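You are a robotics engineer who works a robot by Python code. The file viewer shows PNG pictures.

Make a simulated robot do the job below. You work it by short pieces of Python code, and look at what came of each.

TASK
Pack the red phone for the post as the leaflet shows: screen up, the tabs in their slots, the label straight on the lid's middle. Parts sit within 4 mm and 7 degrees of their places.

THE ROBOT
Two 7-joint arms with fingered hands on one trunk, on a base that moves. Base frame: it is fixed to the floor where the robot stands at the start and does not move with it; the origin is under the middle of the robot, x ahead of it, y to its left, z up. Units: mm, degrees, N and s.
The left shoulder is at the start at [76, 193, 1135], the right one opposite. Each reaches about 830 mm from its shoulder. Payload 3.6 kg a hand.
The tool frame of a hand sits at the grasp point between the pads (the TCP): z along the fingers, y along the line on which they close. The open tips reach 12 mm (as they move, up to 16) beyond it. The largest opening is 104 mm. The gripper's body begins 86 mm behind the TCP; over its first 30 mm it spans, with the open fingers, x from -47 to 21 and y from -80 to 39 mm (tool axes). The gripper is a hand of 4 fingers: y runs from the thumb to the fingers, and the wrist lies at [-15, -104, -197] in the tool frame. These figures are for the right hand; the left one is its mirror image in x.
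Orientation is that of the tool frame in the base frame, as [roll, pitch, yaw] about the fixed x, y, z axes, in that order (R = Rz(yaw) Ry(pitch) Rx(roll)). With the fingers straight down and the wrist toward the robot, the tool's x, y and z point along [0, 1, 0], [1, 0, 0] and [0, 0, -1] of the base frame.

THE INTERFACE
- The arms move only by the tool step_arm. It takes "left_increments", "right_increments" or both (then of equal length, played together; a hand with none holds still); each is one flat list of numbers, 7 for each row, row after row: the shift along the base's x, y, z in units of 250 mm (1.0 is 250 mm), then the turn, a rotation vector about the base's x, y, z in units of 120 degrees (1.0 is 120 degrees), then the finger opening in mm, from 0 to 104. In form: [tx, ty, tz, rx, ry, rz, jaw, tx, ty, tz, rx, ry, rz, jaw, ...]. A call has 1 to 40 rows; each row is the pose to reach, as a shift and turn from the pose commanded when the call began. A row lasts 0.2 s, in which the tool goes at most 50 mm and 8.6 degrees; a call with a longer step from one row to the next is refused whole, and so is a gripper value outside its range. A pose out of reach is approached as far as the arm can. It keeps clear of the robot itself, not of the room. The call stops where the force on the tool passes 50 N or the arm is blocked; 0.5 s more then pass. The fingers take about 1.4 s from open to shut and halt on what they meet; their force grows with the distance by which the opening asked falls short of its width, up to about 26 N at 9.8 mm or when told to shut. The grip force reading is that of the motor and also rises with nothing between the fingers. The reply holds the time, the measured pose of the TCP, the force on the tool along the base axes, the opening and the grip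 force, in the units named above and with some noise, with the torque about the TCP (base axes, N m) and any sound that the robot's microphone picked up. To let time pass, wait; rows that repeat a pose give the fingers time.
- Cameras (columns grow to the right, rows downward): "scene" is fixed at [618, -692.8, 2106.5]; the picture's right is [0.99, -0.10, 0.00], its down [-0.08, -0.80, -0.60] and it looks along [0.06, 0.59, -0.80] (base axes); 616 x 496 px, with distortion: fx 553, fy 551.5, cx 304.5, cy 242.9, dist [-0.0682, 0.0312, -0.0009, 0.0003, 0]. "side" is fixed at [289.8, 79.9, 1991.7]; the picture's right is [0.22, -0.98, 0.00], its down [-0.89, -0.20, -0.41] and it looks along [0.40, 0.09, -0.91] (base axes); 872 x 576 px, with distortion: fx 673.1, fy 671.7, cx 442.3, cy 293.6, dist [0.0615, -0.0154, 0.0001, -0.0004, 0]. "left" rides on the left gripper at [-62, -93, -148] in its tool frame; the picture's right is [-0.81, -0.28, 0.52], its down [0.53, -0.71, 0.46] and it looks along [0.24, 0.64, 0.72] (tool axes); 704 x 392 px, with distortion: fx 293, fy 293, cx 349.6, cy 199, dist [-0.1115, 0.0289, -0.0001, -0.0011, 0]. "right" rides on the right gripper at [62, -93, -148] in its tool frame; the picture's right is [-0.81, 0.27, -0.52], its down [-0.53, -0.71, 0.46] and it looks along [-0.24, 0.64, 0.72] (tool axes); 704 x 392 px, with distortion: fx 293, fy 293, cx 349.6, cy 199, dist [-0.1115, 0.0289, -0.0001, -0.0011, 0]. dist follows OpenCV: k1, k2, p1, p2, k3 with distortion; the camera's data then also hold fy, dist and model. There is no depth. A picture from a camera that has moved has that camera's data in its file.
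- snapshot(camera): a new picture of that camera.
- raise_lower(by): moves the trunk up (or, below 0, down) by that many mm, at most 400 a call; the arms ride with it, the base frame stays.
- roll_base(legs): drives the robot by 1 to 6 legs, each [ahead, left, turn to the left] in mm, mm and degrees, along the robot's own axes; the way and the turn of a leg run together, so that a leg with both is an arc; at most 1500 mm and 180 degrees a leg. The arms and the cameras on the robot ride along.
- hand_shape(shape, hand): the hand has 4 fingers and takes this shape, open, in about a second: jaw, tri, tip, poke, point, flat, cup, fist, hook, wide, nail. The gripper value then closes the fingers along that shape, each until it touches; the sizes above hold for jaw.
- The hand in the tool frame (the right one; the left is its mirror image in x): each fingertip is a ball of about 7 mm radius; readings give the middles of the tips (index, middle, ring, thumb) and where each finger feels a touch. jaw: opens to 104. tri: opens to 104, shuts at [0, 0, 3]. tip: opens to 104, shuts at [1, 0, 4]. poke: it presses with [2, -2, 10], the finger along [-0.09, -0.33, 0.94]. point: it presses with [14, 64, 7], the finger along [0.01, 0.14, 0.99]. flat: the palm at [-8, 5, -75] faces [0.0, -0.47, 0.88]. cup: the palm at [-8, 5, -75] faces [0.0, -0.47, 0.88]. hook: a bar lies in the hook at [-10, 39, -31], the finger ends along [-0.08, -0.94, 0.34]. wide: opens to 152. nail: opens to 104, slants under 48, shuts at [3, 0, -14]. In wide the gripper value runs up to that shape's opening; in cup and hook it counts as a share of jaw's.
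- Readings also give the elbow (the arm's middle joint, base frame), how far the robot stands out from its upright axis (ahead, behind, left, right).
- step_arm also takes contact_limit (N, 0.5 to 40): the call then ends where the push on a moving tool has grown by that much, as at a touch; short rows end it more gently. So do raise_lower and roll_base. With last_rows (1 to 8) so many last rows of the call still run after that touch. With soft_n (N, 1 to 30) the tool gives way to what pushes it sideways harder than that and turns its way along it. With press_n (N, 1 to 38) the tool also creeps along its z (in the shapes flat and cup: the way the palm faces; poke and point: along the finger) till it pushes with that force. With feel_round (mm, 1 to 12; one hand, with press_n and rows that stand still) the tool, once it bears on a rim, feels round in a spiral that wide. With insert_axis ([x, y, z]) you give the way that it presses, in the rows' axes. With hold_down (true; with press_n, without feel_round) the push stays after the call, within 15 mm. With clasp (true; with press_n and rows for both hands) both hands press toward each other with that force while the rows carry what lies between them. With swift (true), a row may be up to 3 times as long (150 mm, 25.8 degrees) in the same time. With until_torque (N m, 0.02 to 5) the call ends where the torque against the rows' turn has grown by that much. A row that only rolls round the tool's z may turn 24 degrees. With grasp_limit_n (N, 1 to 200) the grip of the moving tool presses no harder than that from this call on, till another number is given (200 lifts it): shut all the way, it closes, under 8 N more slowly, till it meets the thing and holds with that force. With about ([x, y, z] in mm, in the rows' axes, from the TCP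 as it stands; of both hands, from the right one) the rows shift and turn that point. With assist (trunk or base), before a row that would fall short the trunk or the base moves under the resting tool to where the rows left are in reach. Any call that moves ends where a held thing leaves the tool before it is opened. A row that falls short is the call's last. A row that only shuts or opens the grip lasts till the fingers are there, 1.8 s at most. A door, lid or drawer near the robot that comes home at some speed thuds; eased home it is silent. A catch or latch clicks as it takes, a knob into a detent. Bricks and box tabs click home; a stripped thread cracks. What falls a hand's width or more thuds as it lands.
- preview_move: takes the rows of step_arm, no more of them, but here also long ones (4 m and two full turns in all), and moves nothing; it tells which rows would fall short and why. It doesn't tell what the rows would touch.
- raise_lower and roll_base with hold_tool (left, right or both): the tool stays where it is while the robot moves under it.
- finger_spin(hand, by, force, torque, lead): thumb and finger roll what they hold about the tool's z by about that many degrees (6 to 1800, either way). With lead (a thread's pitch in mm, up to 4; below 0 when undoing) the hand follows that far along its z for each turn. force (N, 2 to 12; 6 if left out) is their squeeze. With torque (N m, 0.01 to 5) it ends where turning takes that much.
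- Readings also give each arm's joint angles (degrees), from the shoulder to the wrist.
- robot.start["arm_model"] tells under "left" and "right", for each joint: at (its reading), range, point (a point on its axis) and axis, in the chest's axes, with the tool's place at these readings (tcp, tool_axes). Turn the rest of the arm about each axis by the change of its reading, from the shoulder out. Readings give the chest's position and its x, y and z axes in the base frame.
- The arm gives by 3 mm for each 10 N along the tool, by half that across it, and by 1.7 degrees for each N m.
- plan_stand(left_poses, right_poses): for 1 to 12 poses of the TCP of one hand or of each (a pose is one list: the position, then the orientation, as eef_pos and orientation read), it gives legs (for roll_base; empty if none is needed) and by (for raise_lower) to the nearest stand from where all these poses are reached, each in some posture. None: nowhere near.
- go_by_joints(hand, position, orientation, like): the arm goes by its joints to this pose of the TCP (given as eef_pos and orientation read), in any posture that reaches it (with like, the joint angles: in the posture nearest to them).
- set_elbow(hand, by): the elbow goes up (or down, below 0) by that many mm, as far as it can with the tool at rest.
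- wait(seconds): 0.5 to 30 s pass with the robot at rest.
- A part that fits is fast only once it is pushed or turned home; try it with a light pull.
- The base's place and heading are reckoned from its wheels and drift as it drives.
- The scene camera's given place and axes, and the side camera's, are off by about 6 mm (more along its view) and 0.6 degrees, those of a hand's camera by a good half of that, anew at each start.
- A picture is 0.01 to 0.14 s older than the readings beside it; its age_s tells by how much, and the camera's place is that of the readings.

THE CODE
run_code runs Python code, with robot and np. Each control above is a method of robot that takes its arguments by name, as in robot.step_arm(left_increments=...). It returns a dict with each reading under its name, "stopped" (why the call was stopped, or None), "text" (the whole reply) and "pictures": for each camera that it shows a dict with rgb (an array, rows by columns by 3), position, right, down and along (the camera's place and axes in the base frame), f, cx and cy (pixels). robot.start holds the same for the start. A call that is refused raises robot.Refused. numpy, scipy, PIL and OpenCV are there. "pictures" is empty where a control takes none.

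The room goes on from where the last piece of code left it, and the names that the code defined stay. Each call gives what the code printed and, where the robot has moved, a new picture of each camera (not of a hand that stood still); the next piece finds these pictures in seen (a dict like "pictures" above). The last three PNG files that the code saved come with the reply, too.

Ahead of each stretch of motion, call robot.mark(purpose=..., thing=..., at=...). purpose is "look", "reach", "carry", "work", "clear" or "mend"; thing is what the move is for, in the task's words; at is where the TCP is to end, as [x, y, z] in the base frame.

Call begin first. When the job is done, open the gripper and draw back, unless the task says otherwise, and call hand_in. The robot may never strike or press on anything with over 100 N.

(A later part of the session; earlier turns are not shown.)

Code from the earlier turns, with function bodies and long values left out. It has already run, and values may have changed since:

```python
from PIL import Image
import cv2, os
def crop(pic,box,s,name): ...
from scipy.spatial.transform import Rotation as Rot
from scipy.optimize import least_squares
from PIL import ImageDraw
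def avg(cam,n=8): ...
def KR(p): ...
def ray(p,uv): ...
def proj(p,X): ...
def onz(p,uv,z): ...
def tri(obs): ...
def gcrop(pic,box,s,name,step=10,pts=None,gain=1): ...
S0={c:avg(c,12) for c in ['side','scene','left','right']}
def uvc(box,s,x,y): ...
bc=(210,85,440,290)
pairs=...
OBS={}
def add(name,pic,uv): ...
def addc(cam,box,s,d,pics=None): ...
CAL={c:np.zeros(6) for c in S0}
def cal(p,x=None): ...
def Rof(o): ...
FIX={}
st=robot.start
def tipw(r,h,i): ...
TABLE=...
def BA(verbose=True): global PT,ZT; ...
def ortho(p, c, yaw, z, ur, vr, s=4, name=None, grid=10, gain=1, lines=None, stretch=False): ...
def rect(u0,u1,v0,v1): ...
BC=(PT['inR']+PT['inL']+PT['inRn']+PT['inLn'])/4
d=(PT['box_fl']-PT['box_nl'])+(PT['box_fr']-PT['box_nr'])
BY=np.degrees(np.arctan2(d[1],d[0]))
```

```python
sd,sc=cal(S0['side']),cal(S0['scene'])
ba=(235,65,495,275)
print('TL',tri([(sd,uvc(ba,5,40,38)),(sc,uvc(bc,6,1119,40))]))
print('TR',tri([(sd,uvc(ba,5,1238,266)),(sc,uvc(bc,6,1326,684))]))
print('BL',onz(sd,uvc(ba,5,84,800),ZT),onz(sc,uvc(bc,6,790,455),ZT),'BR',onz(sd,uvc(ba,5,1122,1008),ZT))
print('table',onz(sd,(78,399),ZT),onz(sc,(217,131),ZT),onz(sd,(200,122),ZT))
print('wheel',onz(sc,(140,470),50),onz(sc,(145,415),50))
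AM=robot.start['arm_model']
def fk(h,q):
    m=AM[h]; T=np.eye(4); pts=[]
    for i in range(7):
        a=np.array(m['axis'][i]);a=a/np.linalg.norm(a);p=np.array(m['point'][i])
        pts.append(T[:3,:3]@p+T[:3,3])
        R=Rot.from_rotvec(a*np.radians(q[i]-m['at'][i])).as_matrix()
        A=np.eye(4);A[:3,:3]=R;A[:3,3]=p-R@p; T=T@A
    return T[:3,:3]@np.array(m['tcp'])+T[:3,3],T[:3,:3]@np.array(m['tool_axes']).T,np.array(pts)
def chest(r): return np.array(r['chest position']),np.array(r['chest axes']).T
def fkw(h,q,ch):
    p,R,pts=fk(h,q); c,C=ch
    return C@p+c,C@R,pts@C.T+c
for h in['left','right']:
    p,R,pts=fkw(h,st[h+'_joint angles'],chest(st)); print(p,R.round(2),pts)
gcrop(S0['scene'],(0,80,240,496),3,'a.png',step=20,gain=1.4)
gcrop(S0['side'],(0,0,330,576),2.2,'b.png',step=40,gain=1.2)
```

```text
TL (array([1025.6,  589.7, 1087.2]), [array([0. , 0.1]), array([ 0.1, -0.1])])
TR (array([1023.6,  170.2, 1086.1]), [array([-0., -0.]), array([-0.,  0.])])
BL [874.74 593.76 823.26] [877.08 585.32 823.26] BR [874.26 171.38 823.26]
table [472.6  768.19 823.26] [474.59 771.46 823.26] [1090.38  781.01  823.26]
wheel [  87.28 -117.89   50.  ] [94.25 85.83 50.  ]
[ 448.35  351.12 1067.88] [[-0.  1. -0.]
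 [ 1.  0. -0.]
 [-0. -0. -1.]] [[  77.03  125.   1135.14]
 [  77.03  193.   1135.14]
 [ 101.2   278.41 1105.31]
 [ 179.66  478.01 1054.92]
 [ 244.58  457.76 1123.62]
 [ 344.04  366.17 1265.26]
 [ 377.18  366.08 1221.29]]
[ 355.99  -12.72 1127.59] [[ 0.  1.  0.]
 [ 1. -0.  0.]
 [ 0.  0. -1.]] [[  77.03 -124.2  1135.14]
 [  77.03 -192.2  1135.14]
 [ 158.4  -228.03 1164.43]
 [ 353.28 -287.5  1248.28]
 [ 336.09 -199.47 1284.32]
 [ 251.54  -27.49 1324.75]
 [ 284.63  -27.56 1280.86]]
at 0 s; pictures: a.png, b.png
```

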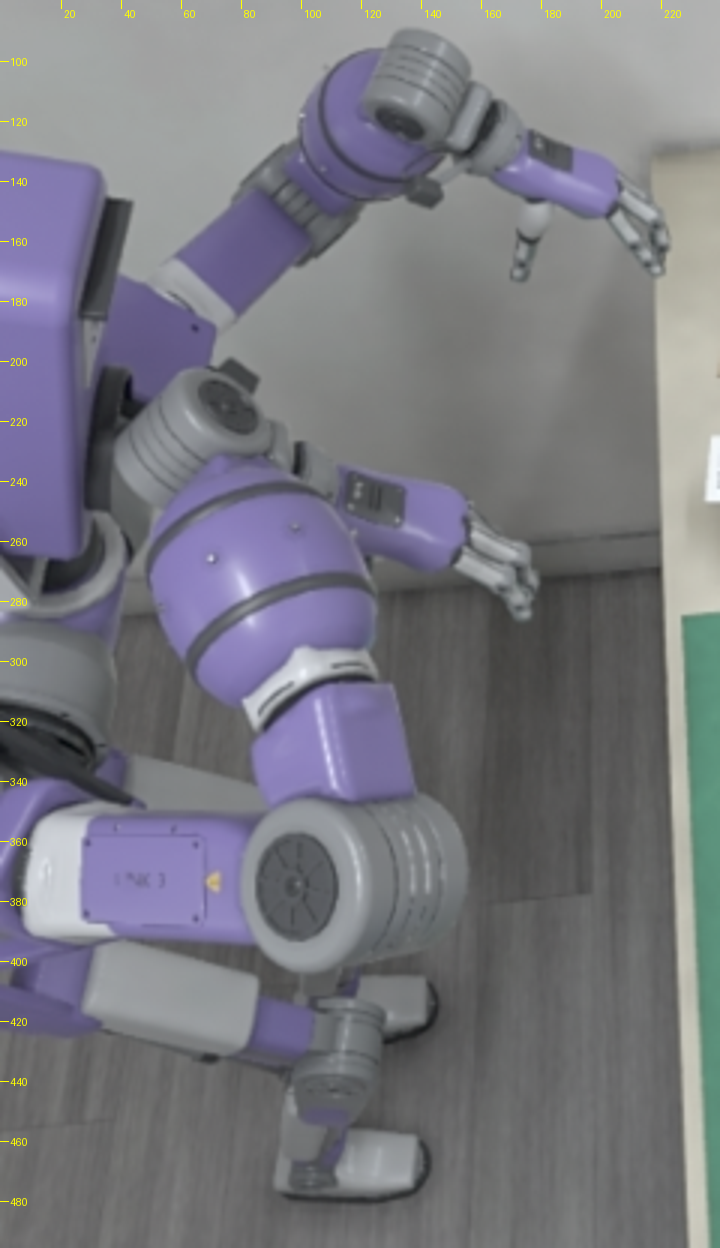

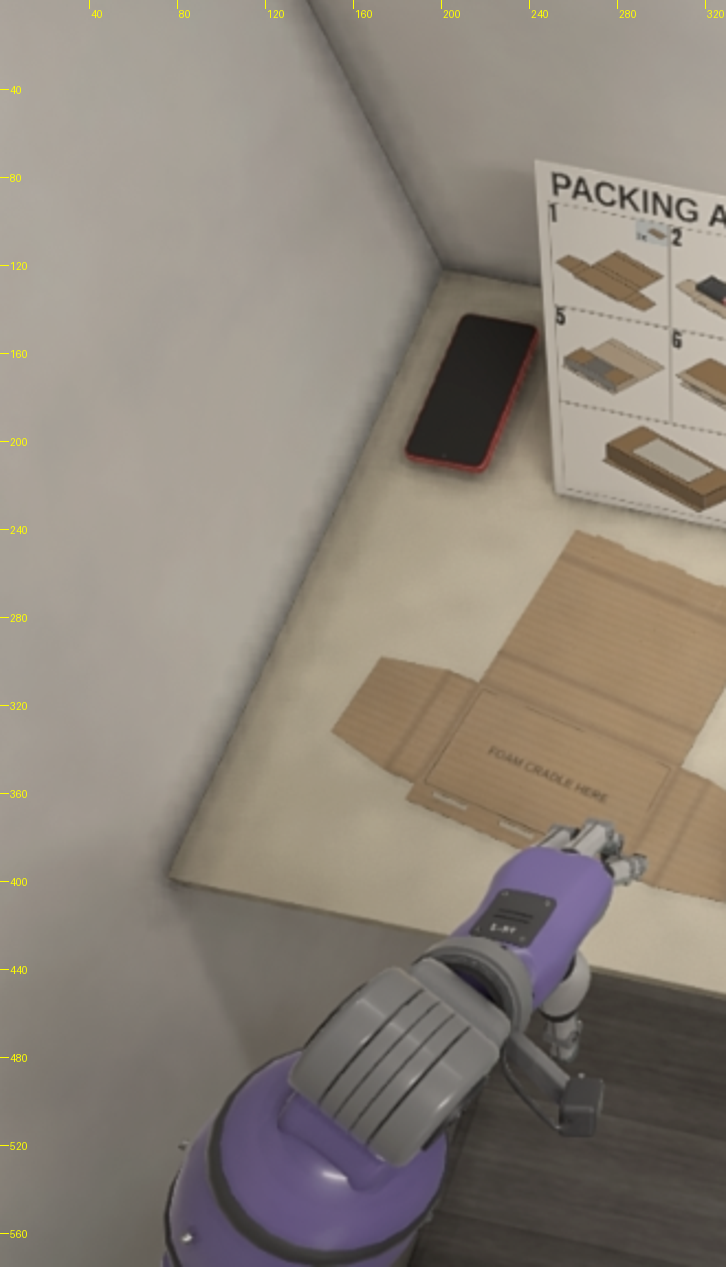

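```python
def Rz(a): return Rot.from_euler('z',a,degrees=True).as_matrix()
def Rx(a): return Rot.from_euler('x',a,degrees=True).as_matrix()
def Ry(a): return Rot.from_euler('y',a,degrees=True).as_matrix()
R0=np.array([[0,1,0],[1,0,0],[0,0,-1.]])
def TR(head=0,back=0,side=0):
    # head: heading of tool y; back: fingers point forward along head; side: fingers point to the left of head
    return Rz(head)@Rx(side)@Ry(-back)@R0
def eul(R): return Rot.from_matrix(R).as_euler('xyz',degrees=True).tolist()
def pose(p,R): return [float(x) for x in p]+eul(R)
def B(u,v,z=0): return BC*[1,1,0]+Rz(BY)@np.array([u,v,0.])+[0,0,ZT+z]
ch0=chest(st)
def chest_at(x,y,hd,dz=0): return (np.array([x,y,dz])+Rz(hd)@ch0[0],Rz(hd)@ch0[1])
def arm_spheres(h,q,ch):
    p,R,pts=fkw(h,q,ch); sh,el,wr=pts[1],pts[3],pts[5]; m=1 if h=='right' else -1
    fa=(wr-pts[4]);fa/=np.linalg.norm(fa)
    S=[(sh,70,'sh'),((sh+el)/2,55,'ua'),(el,68,'el'),(pts[4],52,'fa'),(wr-95*fa,72,'ball'),(wr,52,'wr')]
    for t,r,n in [((-15,-71,-153),42,'h1'),((-12,-40,-115),36,'h2'),((-12,-5,-80),36,'h3'),((65,-101,-157),22,'cam')]:
        S.append((p+R@(np.array(t)*[m,1,1]),r,n))
    return S
def dbox(c,lo,hi):
    d=np.maximum(np.maximum(np.array(lo)-c,c-np.array(hi)),0); return np.linalg.norm(d)
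def dleaf(c):
    o=np.array([875,171,823.]);e=np.array([150,0,264.]);L=np.linalg.norm(e);e/=L
    r=c-o; a=np.clip(r@e,0,L); b=np.clip(r[1],0,419)
    return np.linalg.norm(r-a*e-[0,b,0])
def room(c):
    return {'wall':775-c[1],'back':1088-c[0],'table':dbox(c,(476,-465,790),(1090,775,823)),'leaf':dleaf(c),
     'white':dbox(c,(743,179,823),(846,347,905)),'printer':dbox(c,(550,175,823),(680,312,898)),
     'dc':dbox(c,(850,42,823),(1018,140,975)),'tester':dbox(c,(850,-200,823),(1019,9,916)),'pad':dbox(c,(853,-443,823),(1022,-346,915))}
def clear(h,q,ch):
    out=[]
    for c,r,n in arm_spheres(h,q,ch):
        for k,d in room(c).items(): out.append((round(d-r),n,k))
    return sorted(out)[:3]
def ik(h,p,R,ch,q0,w=0.02,elbow=None):
    rg=np.array(AM[h]['range']); q0=np.clip(q0,rg[:,0]+1.1,rg[:,1]-1.1)
    def f(q):
        pp,RR,pts=fkw(h,q,ch)
        r=[pp-p,200*Rot.from_matrix(RR@R.T).as_rotvec(),w*(q-q0)]
        if elbow is not None: r.append(0.02*(pts[3]-elbow))
        return np.concatenate(r)
    s=least_squares(f,q0,bounds=(rg[:,0]+1,rg[:,1]-1))
    return s.x,np.linalg.norm(s.fun[:6])
def show(h,p,R,ch,q0,name='',**k):
    q,e=ik(h,np.array(p,float),R,ch,np.array(q0,float),**k)
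    print(name,h,'err %.1f'%e,q.round(0),'elbow',fkw(h,q,ch)[2][3].round(0),clear(h,q,ch)); return q
keyR={'cr':((836,-272,847),TR(0,8)),'crp':(B(0,-88,26),TR(BY+90,8))}
keyL={'ph':((900,699,834),TR(83,0,-6)),'ph2':((880,699,834),TR(83,0,-6)),'php':(B(0,0,34),TR(BY))}
print(TR(90,0,-6)@[0,0,1])
print(robot.plan_stand(left_poses=[pose(*v) for v in keyL.values()],right_poses=[pose(*v) for v in keyR.values()]))
for stand in [(280,180,0),(260,200,0),(280,200,10),(300,170,10)]:
    ch=chest_at(*stand); print(stand)
    q=st['right_joint angles']
    for k,v in keyR.items(): q=show('right',*v,ch,q,k)
    q=st['left_joint angles']
    for k,v in keyL.items(): q=show('left',*v,ch,q,k)
```

```text
[ 0.1  -0.   -0.99]
{'stopped': None, 'text': 'legs: [[375.0, 150.0, 0.0], [0.0, 0.0, -15.0]]\nby: 0.0', 'legs': [[375.0, 150.0, 0.0], [0.0, 0.0, -15.0]], 'by': 0.0, 'pictures': {}}
(280, 180, 0)
cr right err 0.0 [ 105.   81.  -92.   93. -111.   30. -156.] elbow [ 430. -316. 1114.] [(35, 'h3', 'pad'), (54, 'h3', 'tester'), (67, 'h3', 'table')]
crp right err 0.0 [ 103.    1.  -95.  109. -134.   52. -142.] elbow [ 654.    9. 1036.] [(44, 'h2', 'printer'), (53, 'h1', 'printer'), (59, 'ball', 'printer')]
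ph left err 0.0 [ 82.  40. -27.  57.  11. -87.  80.] elbow [ 566.  563. 1000.] [(11, 'cam', 'leaf'), (42, 'h3', 'wall'), (53, 'h3', 'table')]
ph2 left err 0.0 [ 77.  43. -26.  65.  13. -90.  81.] elbow [546. 577. 991.] [(29, 'cam', 'leaf'), (42, 'h3', 'wall'), (53, 'h3', 'table')]
php left err 0.0 [  7.  33.  37. 143.  55. -90.  -1.] elbow [277. 559. 896.] [(78, 'h3', 'table'), (106, 'ball', 'table'), (108, 'fa', 'table')]
(260, 200, 0)
cr right err 0.0 [ 102.   78.  -88.   84. -102.   30. -167.] elbow [ 427. -291. 1107.] [(35, 'h3', 'pad'), (54, 'h3', 'tester'), (67, 'h3', 'table')]
crp right err 0.0 [ 101.    6.  -92.  109. -132.   52. -149.] elbow [ 631.    5. 1027.] [(44, 'h2', 'printer'), (53, 'h1', 'printer'), (56, 'ball', 'printer')]
ph left err 0.0 [ 86.  36. -30.  52.  10. -86.  81.] elbow [ 565.  566. 1008.] [(11, 'cam', 'leaf'), (42, 'h3', 'wall'), (53, 'h3', 'table')]
ph2 left err 0.0 [ 81.  40. -29.  61.  12. -90.  82.] elbow [545. 582. 996.] [(29, 'cam', 'leaf'), (42, 'h3', 'wall'), (53, 'h3', 'table')]
php left err 0.0 [ 10.  38.  29. 142.  51. -88.   6.] elbow [277. 598. 906.] [(78, 'h3', 'table'), (109, 'ball', 'table'), (109, 'el', 'wall')]
(280, 200, 10)
cr right err 0.0 [ 111.   97. -102.   93. -100.   25. -166.] elbow [ 435. -286. 1131.] [(35, 'h3', 'pad'), (54, 'h3', 'tester'), (67, 'h3', 'table')]
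crp right err 0.0 [ 102.   16.  -94.  120. -140.   56. -135.] elbow [ 686.   18. 1035.] [(44, 'h2', 'printer'), (53, 'h1', 'printer'), (58, 'ball', 'printer')]
ph left err 0.0 [ 92.  24. -37.  46.   8. -84.  81.] elbow [ 565.  561. 1015.] [(11, 'cam', 'leaf'), (42, 'h3', 'wall'), (53, 'h3', 'table')]
ph2 left err 0.0 [ 87.  28. -36.  56.   9. -89.  82.] elbow [ 545.  577. 1000.] [(29, 'cam', 'leaf'), (42, 'h3', 'wall'), (53, 'h3', 'table')]
php left err 0.0 [ 19.  54.   8. 141.  51. -78.  17.] elbow [271. 653. 952.] [(54, 'el', 'wall'), (78, 'h3', 'table'), (92, 'fa', 'wall')]
(300, 170, 10)
cr right err 0.0 [ 109.  100. -101.  102. -114.   26. -152.] elbow [ 438. -318. 1135.] [(35, 'h3', 'pad'), (54, 'h3', 'tester'), (67, 'h3', 'table')]
crp right err 0.0 [ 103.    9.  -96.  117. -142.   57. -130.] elbow [ 706.   26. 1040.] [(44, 'h2', 'printer'), (53, 'h1', 'printer'), (60, 'ball', 'printer')]
ph left err 0.0 [ 89.  29. -34.  50.   9. -84.  78.] elbow [ 567.  551. 1008.] [(11, 'cam', 'leaf'), (42, 'h3', 'wall'), (53, 'h3', 'table')]
ph2 left err 0.0 [ 84.  32. -33.  60.  10. -88.  79.] elbow [547. 565. 995.] [(29, 'cam', 'leaf'), (42, 'h3', 'wall'), (53, 'h3', 'table')]
php left err 0.0 [ 15.  41.  22. 141.  54. -86.   2.] elbow [271. 579. 910.] [(78, 'h3', 'table'), (110, 'ball', 'table'), (113, 'h2', 'table')]
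at 0 s; pictures: scene, side
```

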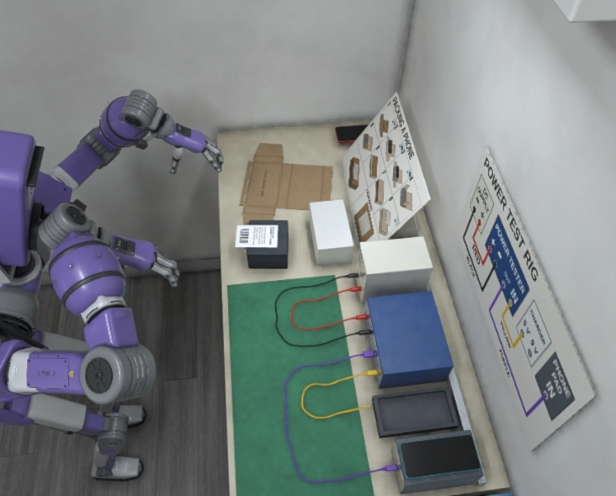

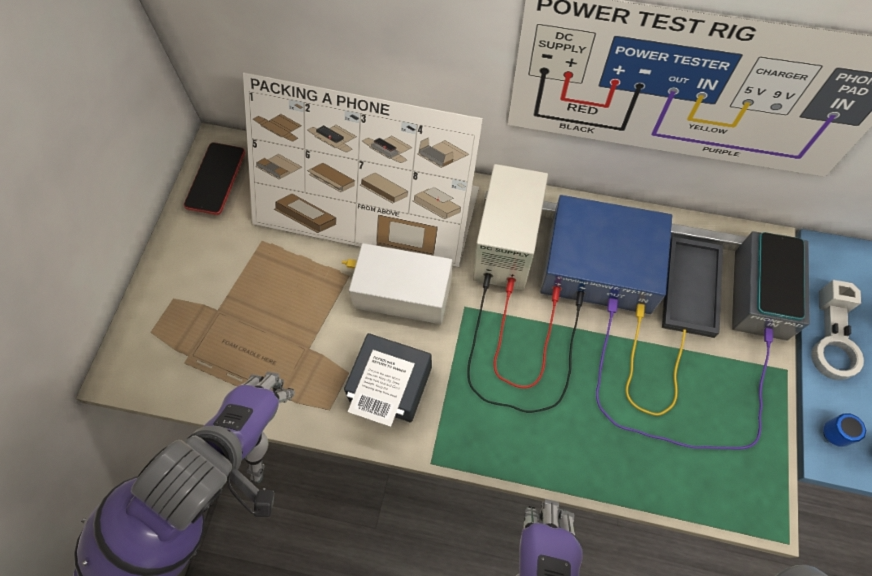

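```python
def brief(r,hs=('left','right')):
    print('t',r['t'],'stopped:',r['stopped'])
    for h in hs:
        if h+'_eef_pos' in r:
            print(h,r[h+'_eef_pos'],r[h+'_orientation'],'F',r[h+'_wrist_force'],'M',r[h+'_moment'],'w',r[h+'_grip_width'],'gf',r[h+'_grasp_force'],r[h+'_shape'],'\n   tips',r[h+'_fingertips'],'q',r[h+'_joint angles'],'el',r[h+'_elbow'])
    known=('t:','left_','right_','trunk travel','stands out','chest axes')
    for l in r['text'].split('\n'):
        if not l.startswith(known) or 'touch' in l: print('  |',l)
robot.mark(purpose='reach',thing='foam cradle',at=[836,-272,847])
r=robot.roll_base(legs=[[262,185,0]]); print(r['text']); LAST=r
```

```text
t: 2.6
left_eef_pos: [705.0, 534.8, 1067.4]
left_orientation: [180.0, 0.0, 89.7]
left_wrist_force: [0.5, 0.7, -0.4]
left_moment: [0.0, 0.03, -0.02]
left_grip_width: 103.5
left_grasp_force: 0.0
left_shape: jaw
left_fingertips: [[-5.9, 57.3, 3.0], [10.6, 58.8, 3.7], [27.9, 59.6, 0.5], [-0.1, -58.7, 1.9]]
left_joint angles: [69.6, 65.8, 2.0, 121.7, 71.0, -105.8, 29.1]
left_elbow: [436.0, 664.2, 1055.9]
right_eef_pos: [609.9, 172.4, 1128.1]
right_orientation: [-180.0, 0.0, 89.6]
right_wrist_force: [-0.5, 0.0, 1.1]
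right_moment: [0.01, 0.0, -0.04]
right_grip_width: 103.3
right_grasp_force: 0.1
right_shape: jaw
right_fingertips: [[5.4, 58.2, 2.5], [-11.3, 59.1, 4.1], [-28.1, 58.5, -0.3], [-0.5, -58.2, 1.8]]
right_joint angles: [140.3, 22.5, -63.5, 130.3, -89.9, 115.2, -75.8]
right_elbow: [604.3, -105.2, 1248.0]
trunk travel left (down, up): [-368.0, 168.0]
robot x, y, heading: [254.5, 184.4, -0.2]
stands out: [524.0, 268.0, 554.0, 358.0]
chest position: [314.6, 185.9, 1145.2]
chest axes: [[0.8611, -0.0053, -0.5084], [0.006, 1.0, -0.0003], [0.5084, -0.0028, 0.8611]]
at 3 s; pictures: scene, right, left, side
```

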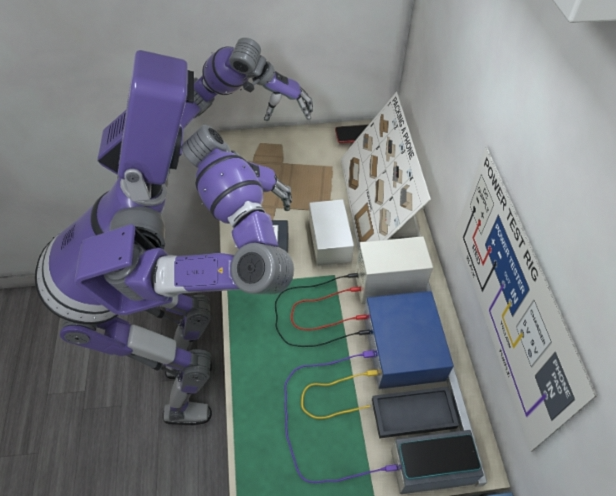

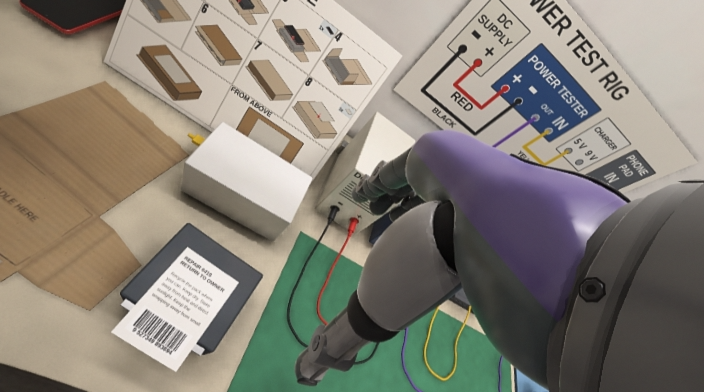

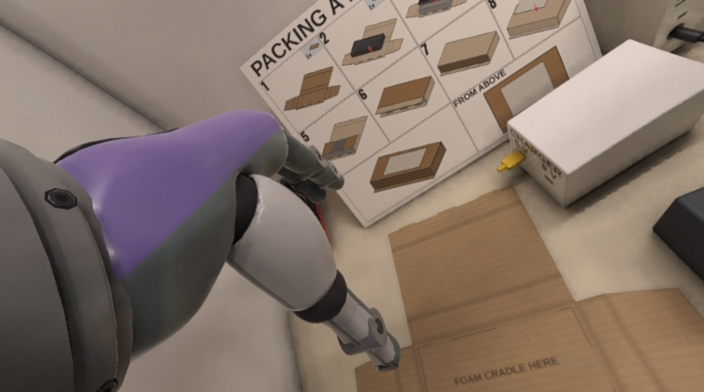

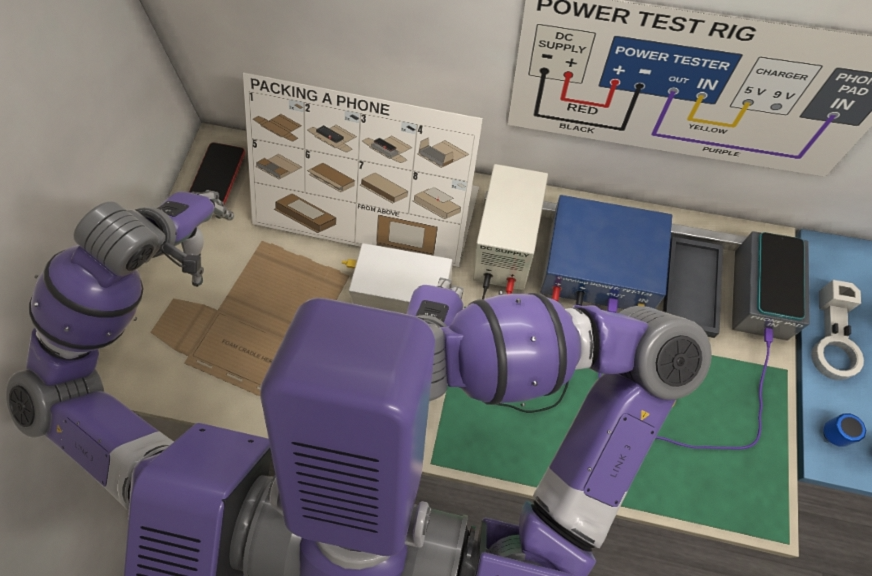

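```python
EP={0:np.zeros(3),1:np.zeros(3)}; EPC={0:np.zeros(3),1:np.array([254.5,184.4,0])}; CUR=1
def cal(p,x=None,e=None):
    if p.get('done'): return p
    x=CAL[p['cam']] if x is None else x
    K,R=KR(p); q=dict(p); q['done']=True
    pos=np.array(p['position'])+R.T@x[:3]
    R2=Rot.from_rotvec(np.radians(x[3:])).as_matrix()@R
    ep=p.get('ep',0); e=EP[ep] if e is None else e
    Z=Rz(e[2]); q['position']=Z@(pos-EPC[ep])+EPC[ep]+[e[0],e[1],0]; R2=R2@Z.T
    q['right'],q['down'],q['along']=R2
    return q
def R2W(p,R=None):
    e=EP[CUR];Z=Rz(e[2]); pw=Z@(np.array(p)-EPC[CUR])+EPC[CUR]+[e[0],e[1],0]
    return pw if R is None else (pw,Z@R)
def W2R(p,R=None):
    e=EP[CUR];Z=Rz(-e[2]); pw=Z@(np.array(p)-EPC[CUR]-[e[0],e[1],0])+EPC[CUR]
    return pw if R is None else (pw,Z@R)
def shot(cam,n=8):
    q=avg(cam,n); q['cam']=cam; q['ep']=CUR if cam in('left','right') else 0; return q
S1={c:shot(c) for c in ['left','right']}
nm=list(PT)
for c,box,s,f in [('left',(340,20,704,392),3.4,'a.png'),('right',(0,60,340,392),3.8,'b.png')]:
    gcrop(S1[c],box,s,f,step=20,pts=proj(cal(S1[c]),np.array([PT[k] for k in nm])))
gcrop(S1['right'],(0,0,420,200),3.2,'c.png',step=20)
```

```text
at 3 s; pictures: a.png, b.png, c.png
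```

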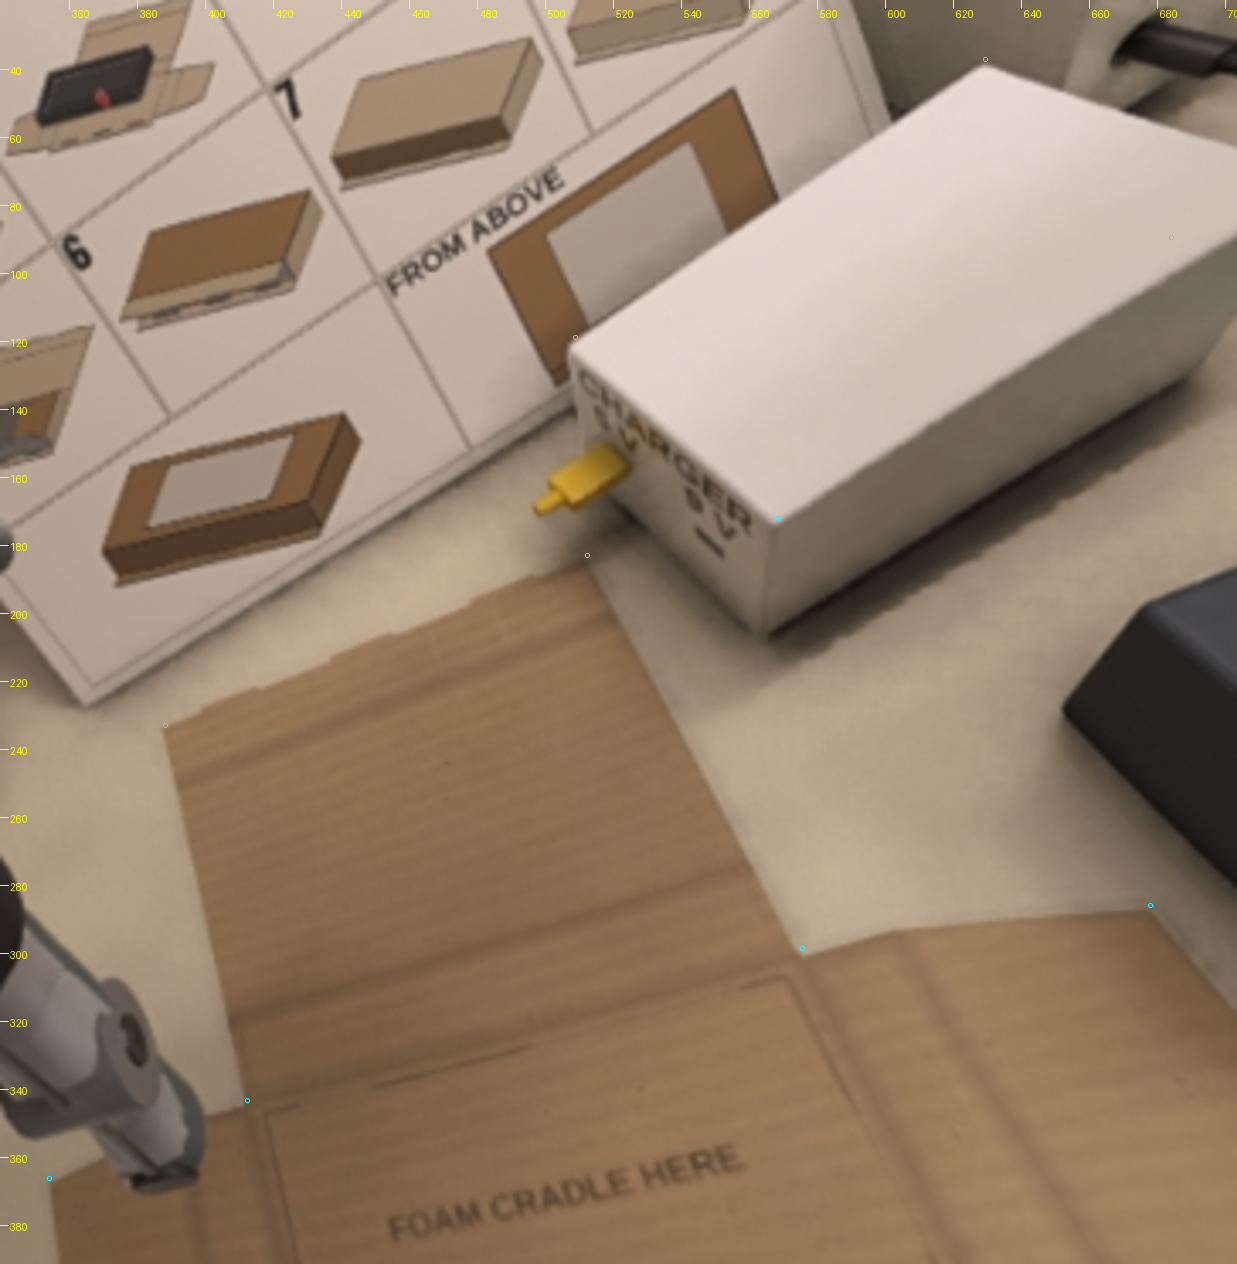

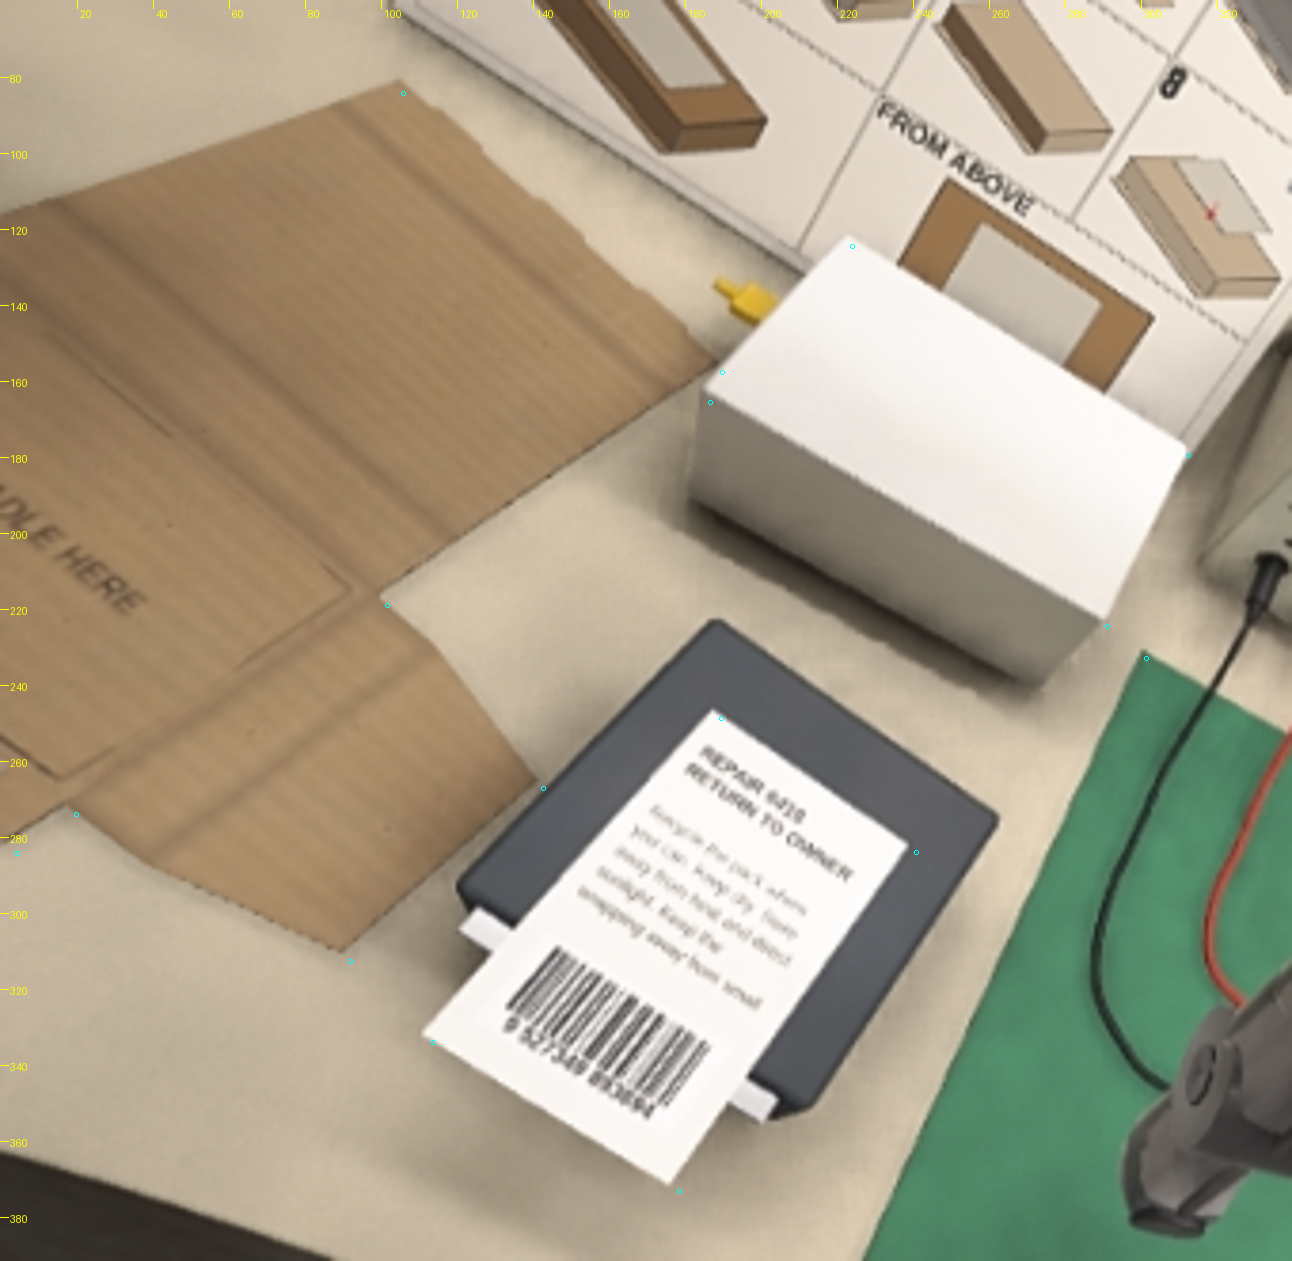

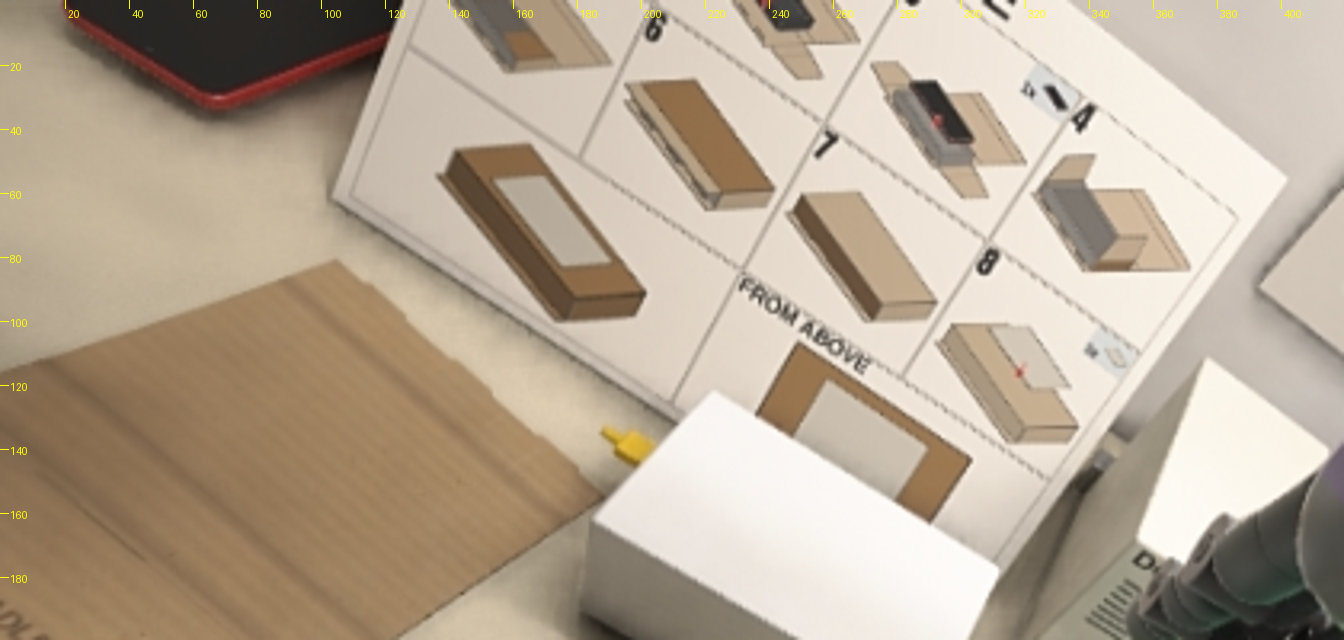

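```python
addc('left',(340,20,704,392),3.4,{'white_fl':(569,346),'white_nl':(777,525),'white_fr':(985,64),'box_fl':(164,729),'box_fr':(587,561),'inR':(803,956),'inL':(247,1106),'flapR_f':(1152,909),'flapL_f':(49,1183),'leaf_bl':(85,707)},S1)
addc('right',(0,60,340,392),3.8,{'white_fl':(847,235),'white_nl':(703,388),'white_fr':(1189,450),'white_nr':(1104,620),'box_fl':(400,79),'inR':(380,596),'flapR_f':(539,779),'flapR_n':(342,953),'inRn':(67,804),'lab_fl':(713,709),'lab_fr':(909,845),'lab_nl':(421,1034),'lab_nr':(669,1185),'mat_fl':(1142,649)},S1)
addc('right',(0,0,420,200),3.2,{'leaf_bl':(332,197),'leaf_tr':(1288,179),'dc_fl':(1207,357),'dc_nl':(1138,538)},S1)
addc('side',ba,5,{'leaf_tr':(1238,266),'leaf_bl':(84,800)}); addc('scene',bc,6,{'leaf_tr':(1326,684)})
def BA(verbose=False,thr=0.8):
    global PT,ZT
    names=[k for k in OBS if len(OBS[k])>1 or k in FIX]
    cams=list(CAL); eps=[e for e in EP if e>0]; n0=24+3*len(eps)
    X0=[FIX[k][0] if k in FIX else tri([(cal(p),uv) for p,uv in OBS[k]])[0] for k in names]
    x0=np.r_[np.concatenate([CAL[c] for c in cams]),np.concatenate([EP[e] for e in eps]),np.ravel(X0),823]
    groups={}
    for i,k in enumerate(names):
        for p,uv in OBS[k]:
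            g=groups.setdefault(id(p),[p,[],[]]); g[1].append(i); g[2].append(uv)
    def res(x):
        C={c:x[6*i:6*i+6] for i,c in enumerate(cams)}; E={e:x[24+3*i:27+3*i] for i,e in enumerate(eps)};E[0]=np.zeros(3)
        X=x[n0:-1].reshape(-1,3); r=[]
        for p,ii,uv in groups.values():
            r.append(((proj(cal(p,C[p['cam']],E[p.get('ep',0)]),X[ii])-np.array(uv))/p.get('sig',0.4)).ravel())
        for c in cams:
            s=np.array([3.5,3.5,6,.35,.35,.35]) if c in('side','scene') else np.array([2.5,2.5,3.5,.25,.25,.25])
            r.append(C[c]/s)
        for e in eps: r.append(E[e]/[8,8,.8])
        for i,k in enumerate(names):
            if k in TABLE: r.append([(X[i,2]-x[-1])/0.7])
            if k in FIX: r.append((X[i]-FIX[k][0])/FIX[k][1])
        if ZFIX: r.append([(x[-1]-ZFIX)/0.3])
        return np.concatenate(r)
    s=least_squares(res,x0,loss='soft_l1',f_scale=2)
    for i,c in enumerate(cams): CAL[c]=s.x[6*i:6*i+6]
    for i,e in enumerate(eps): EP[e]=s.x[24+3*i:27+3*i]
    PT=dict(zip(names,s.x[n0:-1].reshape(-1,3))); ZT=s.x[-1]
    print({c:CAL[c] for c in cams},EP,'ZT',ZT)
    for k in names:
        e=[(p['cam'][:2],*np.round(proj(cal(p),PT[k])-uv,1).tolist()) for p,uv in OBS[k]]
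        if verbose or max(max(abs(a[1]),abs(a[2])) for a in e)>thr: print(k,PT[k].round(1),e)
ZFIX=None
BA()
for k in ['cr_nl','cr_nr','cr_fl','cr_fr','inR','inL','inRn','inLn','yend']: print(k,PT[k])
# motion helpers (world frame)
CMD={}
def meas(r,h): return R2W(r[h+'_eef_pos'],Rof(r[h+'_orientation']))
def sync(r,hs=('left','right')):
    for h in hs: CMD[h]=[np.array(r[h+'_eef_pos'],float),Rof(r[h+'_orientation']),CMD[h][2] if h in CMD else 104.]
sync(LAST)
def cur(h): return R2W(CMD[h][0],CMD[h][1])
from scipy.spatial.transform import Slerp
def path(h,wps,v=40,w=7.0,n=None,smooth=True,ease=True):
    # wps: (p,R,jaw) in the world; None keeps the last one. Returns the rows as poses.
    p,R=cur(h); j=CMD[h][2]; Ps=[p];Rs=[R];Js=[j]
    for a in wps:
        a=list(a)+[None]*(3-len(a))
        Ps.append(Ps[-1] if a[0] is None else np.array(a[0],float)); Rs.append(Rs[-1] if a[1] is None else a[1]); Js.append(Js[-1] if a[2] is None else a[2])
    Ps=np.array(Ps); rr=Rot.from_matrix(np.array(Rs))
    seg=[max(np.linalg.norm(Ps[i+1]-Ps[i])/v,np.degrees((rr[i+1]*rr[i].inv()).magnitude())/w,abs(Js[i+1]-Js[i])/25,1e-3) for i in range(len(Ps)-1)]
    T=np.r_[0,np.cumsum(seg)]; tot=T[-1]
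    a=1.0 if (ease and tot>2.5) else 0
    n=n or int(np.ceil(tot+a))
    sp=np.ones(n)
    if a and n>3: sp[0]=sp[-1]=.5
    ts=np.clip(np.cumsum(sp)/sp.sum()*tot,0,tot)
    sl=Slerp(T,rr)
    P=np.stack([np.interp(ts,T,Ps[:,i]) for i in range(3)],1)
    if smooth and n>3 and len(wps)>1:
        Q=np.vstack([Ps[0],P]); P[:-1]=.25*Q[:-2]+.5*Q[1:-1]+.25*Q[2:]
    return [(P[i],sl(ts[i]).as_matrix(),float(np.interp(ts[i],T,Js))) for i in range(n)]
def flat(h,rows):
    out=[]
    for p,R,j in rows:
        p,R=W2R(p,R)
        out+=list((p-CMD[h][0])/250)+list(np.degrees(Rot.from_matrix(R@CMD[h][1].T).as_rotvec())/120)+[j]
    return [float(x) for x in out]
def pad(rows):
    n=max(len(v) for v in rows.values()); return {h:v+[v[-1]]*(n-len(v)) for h,v in rows.items()}
def check(h,rows,every=1):
    q=np.array(LAST[h+'_joint angles']); ch=chest(LAST); worst=[]
    for p,R,j in rows[::every]:
        q,e=ik(h,p,R,ch,q); worst.append((clear(h,q,ch)[0],round(e,1)))
    print(h,'rows',len(rows),'min clearance',min(w[0] for w in worst),'max ik err',max(w[1] for w in worst),'end q',q.round(0),'elbow',fkw(h,q,ch)[2][3].round(0))
def prev(**rows):
    rows=pad(rows)
    for h in rows: check(h,rows[h])
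    print(robot.preview_move(**{h+'_increments':flat(h,v) for h,v in rows.items()})['text'])
def go(left=None,right=None,quiet=False,**kw):
    global LAST
    rows=pad({h:v for h,v in (('left',left),('right',right)) if v})
    r=robot.step_arm(**{h+'_increments':flat(h,v) for h,v in rows.items()},**kw); LAST=r
    for h,v in rows.items():
        p,R=W2R(v[-1][0],v[-1][1]); CMD[h]=[p,R,v[-1][2]]
        if r['stopped'] or 'press_n' in kw or 'soft_n' in kw or np.linalg.norm(p-r[h+'_eef_pos'])>6: sync(r,[h])
    if not quiet:
        brief(r,list(rows))
        for h in rows: print('  world',h,meas(r,h)[0])
    return r
rows=path('right',[((720,-130,1060),TR(0,4),60),((800,-272,930),TR(0,8),34)])
prev(right=rows)
```

```text
{'side': array([-0.07,  2.9 , -2.48, -0.63, -0.21,  0.15]), 'scene': array([-1.54, -2.33, -1.9 , -0.03, -0.35,  0.07]), 'left': array([-0.05,  2.22,  5.51,  0.32, -0.37, -0.06]), 'right': array([ 5.1 , -1.05,  0.91, -0.55,  0.05, -0.25])} {0: array([0., 0., 0.]), 1: array([ 0.66, -0.93, -0.08])} ZT 823.8050774934744
white_nl [747.4 347.  904.5] [('si', -0.0, 0.4), ('sc', -0.1, -0.1), ('le', -1.1, 0.2), ('ri', 0.2, -0.1), ('le', -0.2, -0.4), ('ri', 0.1, 1.4)]
white_fl [845.4 349.2 906.3] [('si', 0.2, -0.1), ('sc', 0.1, -0.4), ('le', -0.6, 0.8), ('ri', 0.0, 0.2), ('le', -0.0, -0.9), ('ri', -0.3, 0.9)]
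white_fr [849.7 182.2 904.6] [('si', -0.0, 0.2), ('sc', 0.2, -0.1), ('le', 0.7, -0.1), ('ri', -0.1, 0.1), ('le', -0.2, -0.5), ('ri', -1.1, 0.0)]
lab_nr [529.  215.1 896.3] [('si', -0.1, 0.1), ('sc', -0.1, 0.2), ('le', 0.6, 0.6), ('ri', 0.1, -1.2), ('ri', 0.2, -0.3)]
box_fl [848.9 563.5 824.4] [('si', -0.1, -0.0), ('sc', 0.2, 0.1), ('le', -0.6, -0.1), ('ri', -0.1, 2.4)]
mat_nl [498.  142.1 822.9] [('ri', -0.2, -1.0), ('si', -0.1, 0.1), ('sc', 0.1, -0.0), ('le', 0.5, -0.2)]
leaf_bl [874.5 589.6 836.6] [('le', -0.1, -0.7), ('ri', -1.2, 0.8), ('si', 0.1, -0.4)]
cr_nl [ 836.84 -222.65  845.44]
cr_nr [ 836.8  -316.78  848.05]
cr_fl [1023.81 -220.53  844.55]
cr_fr [1022.18 -315.1   846.67]
inR [652.87 405.18 824.67]
inL [689.25 594.58 823.87]
inRn [555.87 425.5  823.31]
inLn [592.58 614.3  823.67]
yend [ 822.95 -251.76  863.6 ]
right rows 15 min clearance (96, 'h3', 'pad') max ik err 0.0 end q [ 102.   85.  -75.   97. -104.   43. -163.] elbow [ 382. -316. 1126.]
every row is in reach
right fingertips at the last pose, as now bent (base frame): [[858.0, -265.0, 934.0], [859.0, -282.0, 934.0], [858.0, -299.0, 938.0], [742.0, -272.0, 919.0]]
at 3 s; pictures: scene, side
```

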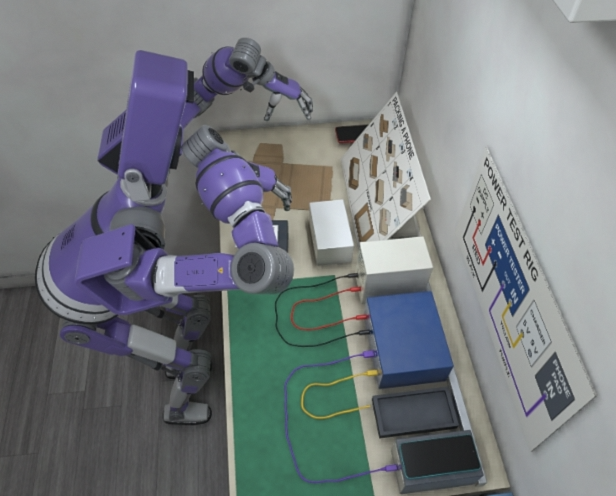

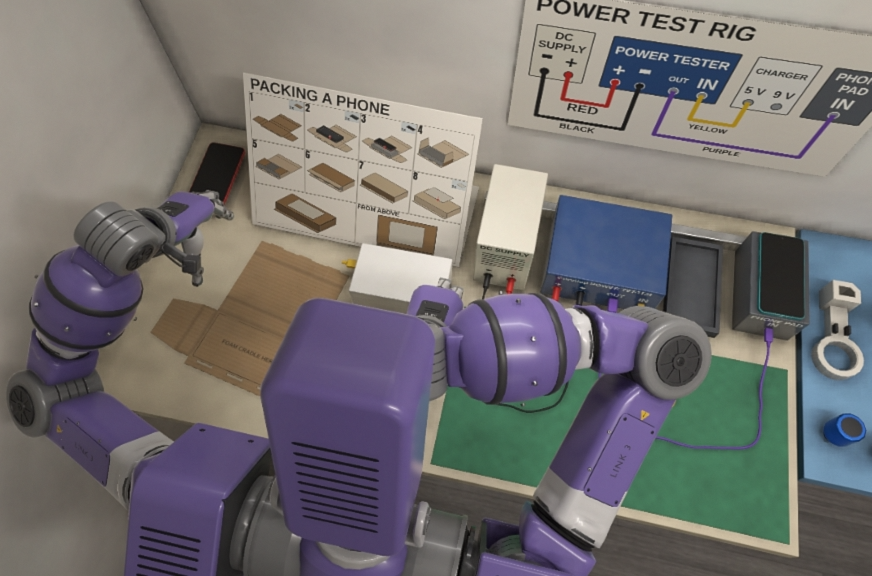

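```python
robot.mark(purpose='reach',thing='foam cradle',at=[840,-272,847])
r=robot.hand_shape(shape='tri',hand='right'); LAST=r; brief(r,['right'])
rows=path('right',[((730,-130,1060),TR(0,4),60),((825,-272,915),TR(0,8),34)])
r=go(right=rows)
S2={c:shot(c) for c in ['right','scene','side']}
tips=[R2W(tipw(r,'right',i)) for i in range(4)]
pp=np.array([PT[k] for k in PT]+tips)
pp=pp[(pp[:,1]<20)]
gcrop(S2['right'],(150,0,600,392),3,'a.png',step=20,pts=proj(cal(S2['right']),pp),gain=1.4)
gcrop(S2['scene'],(320,320,480,460),8,'b.png',step=20,pts=proj(cal(S2['scene']),pp),gain=1.2)
gcrop(S2['side'],(620,230,790,400),7,'c.png',step=20,pts=proj(cal(S2['side']),pp),gain=1.2)
```

```text
t 3.5 stopped: None
right [609.6, 172.2, 1128.3] [-180.0, 0.0, 89.6] F [-0.5, 0.6, -0.8] M [0.02, -0.02, 0.0] w 102.1 gf 0.1 tri 
   tips [[8.4, 57.6, 3.1], [-8.8, 58.8, 4.5], [-24.7, -8.1, -50.7], [-0.5, -58.2, 1.8]] q [140.3, 22.5, -63.5, 130.3, -89.9, 115.2, -75.8] el [603.4, -101.9, 1249.1]
  | robot x, y, heading: [254.7, 184.6, -0.2]
  | chest position: [314.4, 185.8, 1145.2]
t 7.1 stopped: None
right [826.1, -269.2, 914.3] [172.2, 0.0, 90.3] F [-0.3, -1.4, 0.0] M [0.05, -0.03, -0.02] w 35.1 gf 0.0 tri 
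   tips [[8.4, 23.9, 3.6], [-9.6, 23.6, 4.0], [-25.6, -7.1, -54.9], [-0.2, -23.8, 1.9]] q [114.3, 80.2, -89.9, 91.2, -102.4, 40.3, -163.9] el [411.1, -309.4, 1125.7]
  | right joints allow a turn about the tool's z of: [160.0, 0.0]
  | robot x, y, heading: [254.7, 184.6, -0.2]
  | chest position: [314.1, 185.9, 1145.5]
  world right [ 826.09 -270.96  914.3 ]
at 7 s; pictures: scene, right, side, a.png, b.png, c.png
```

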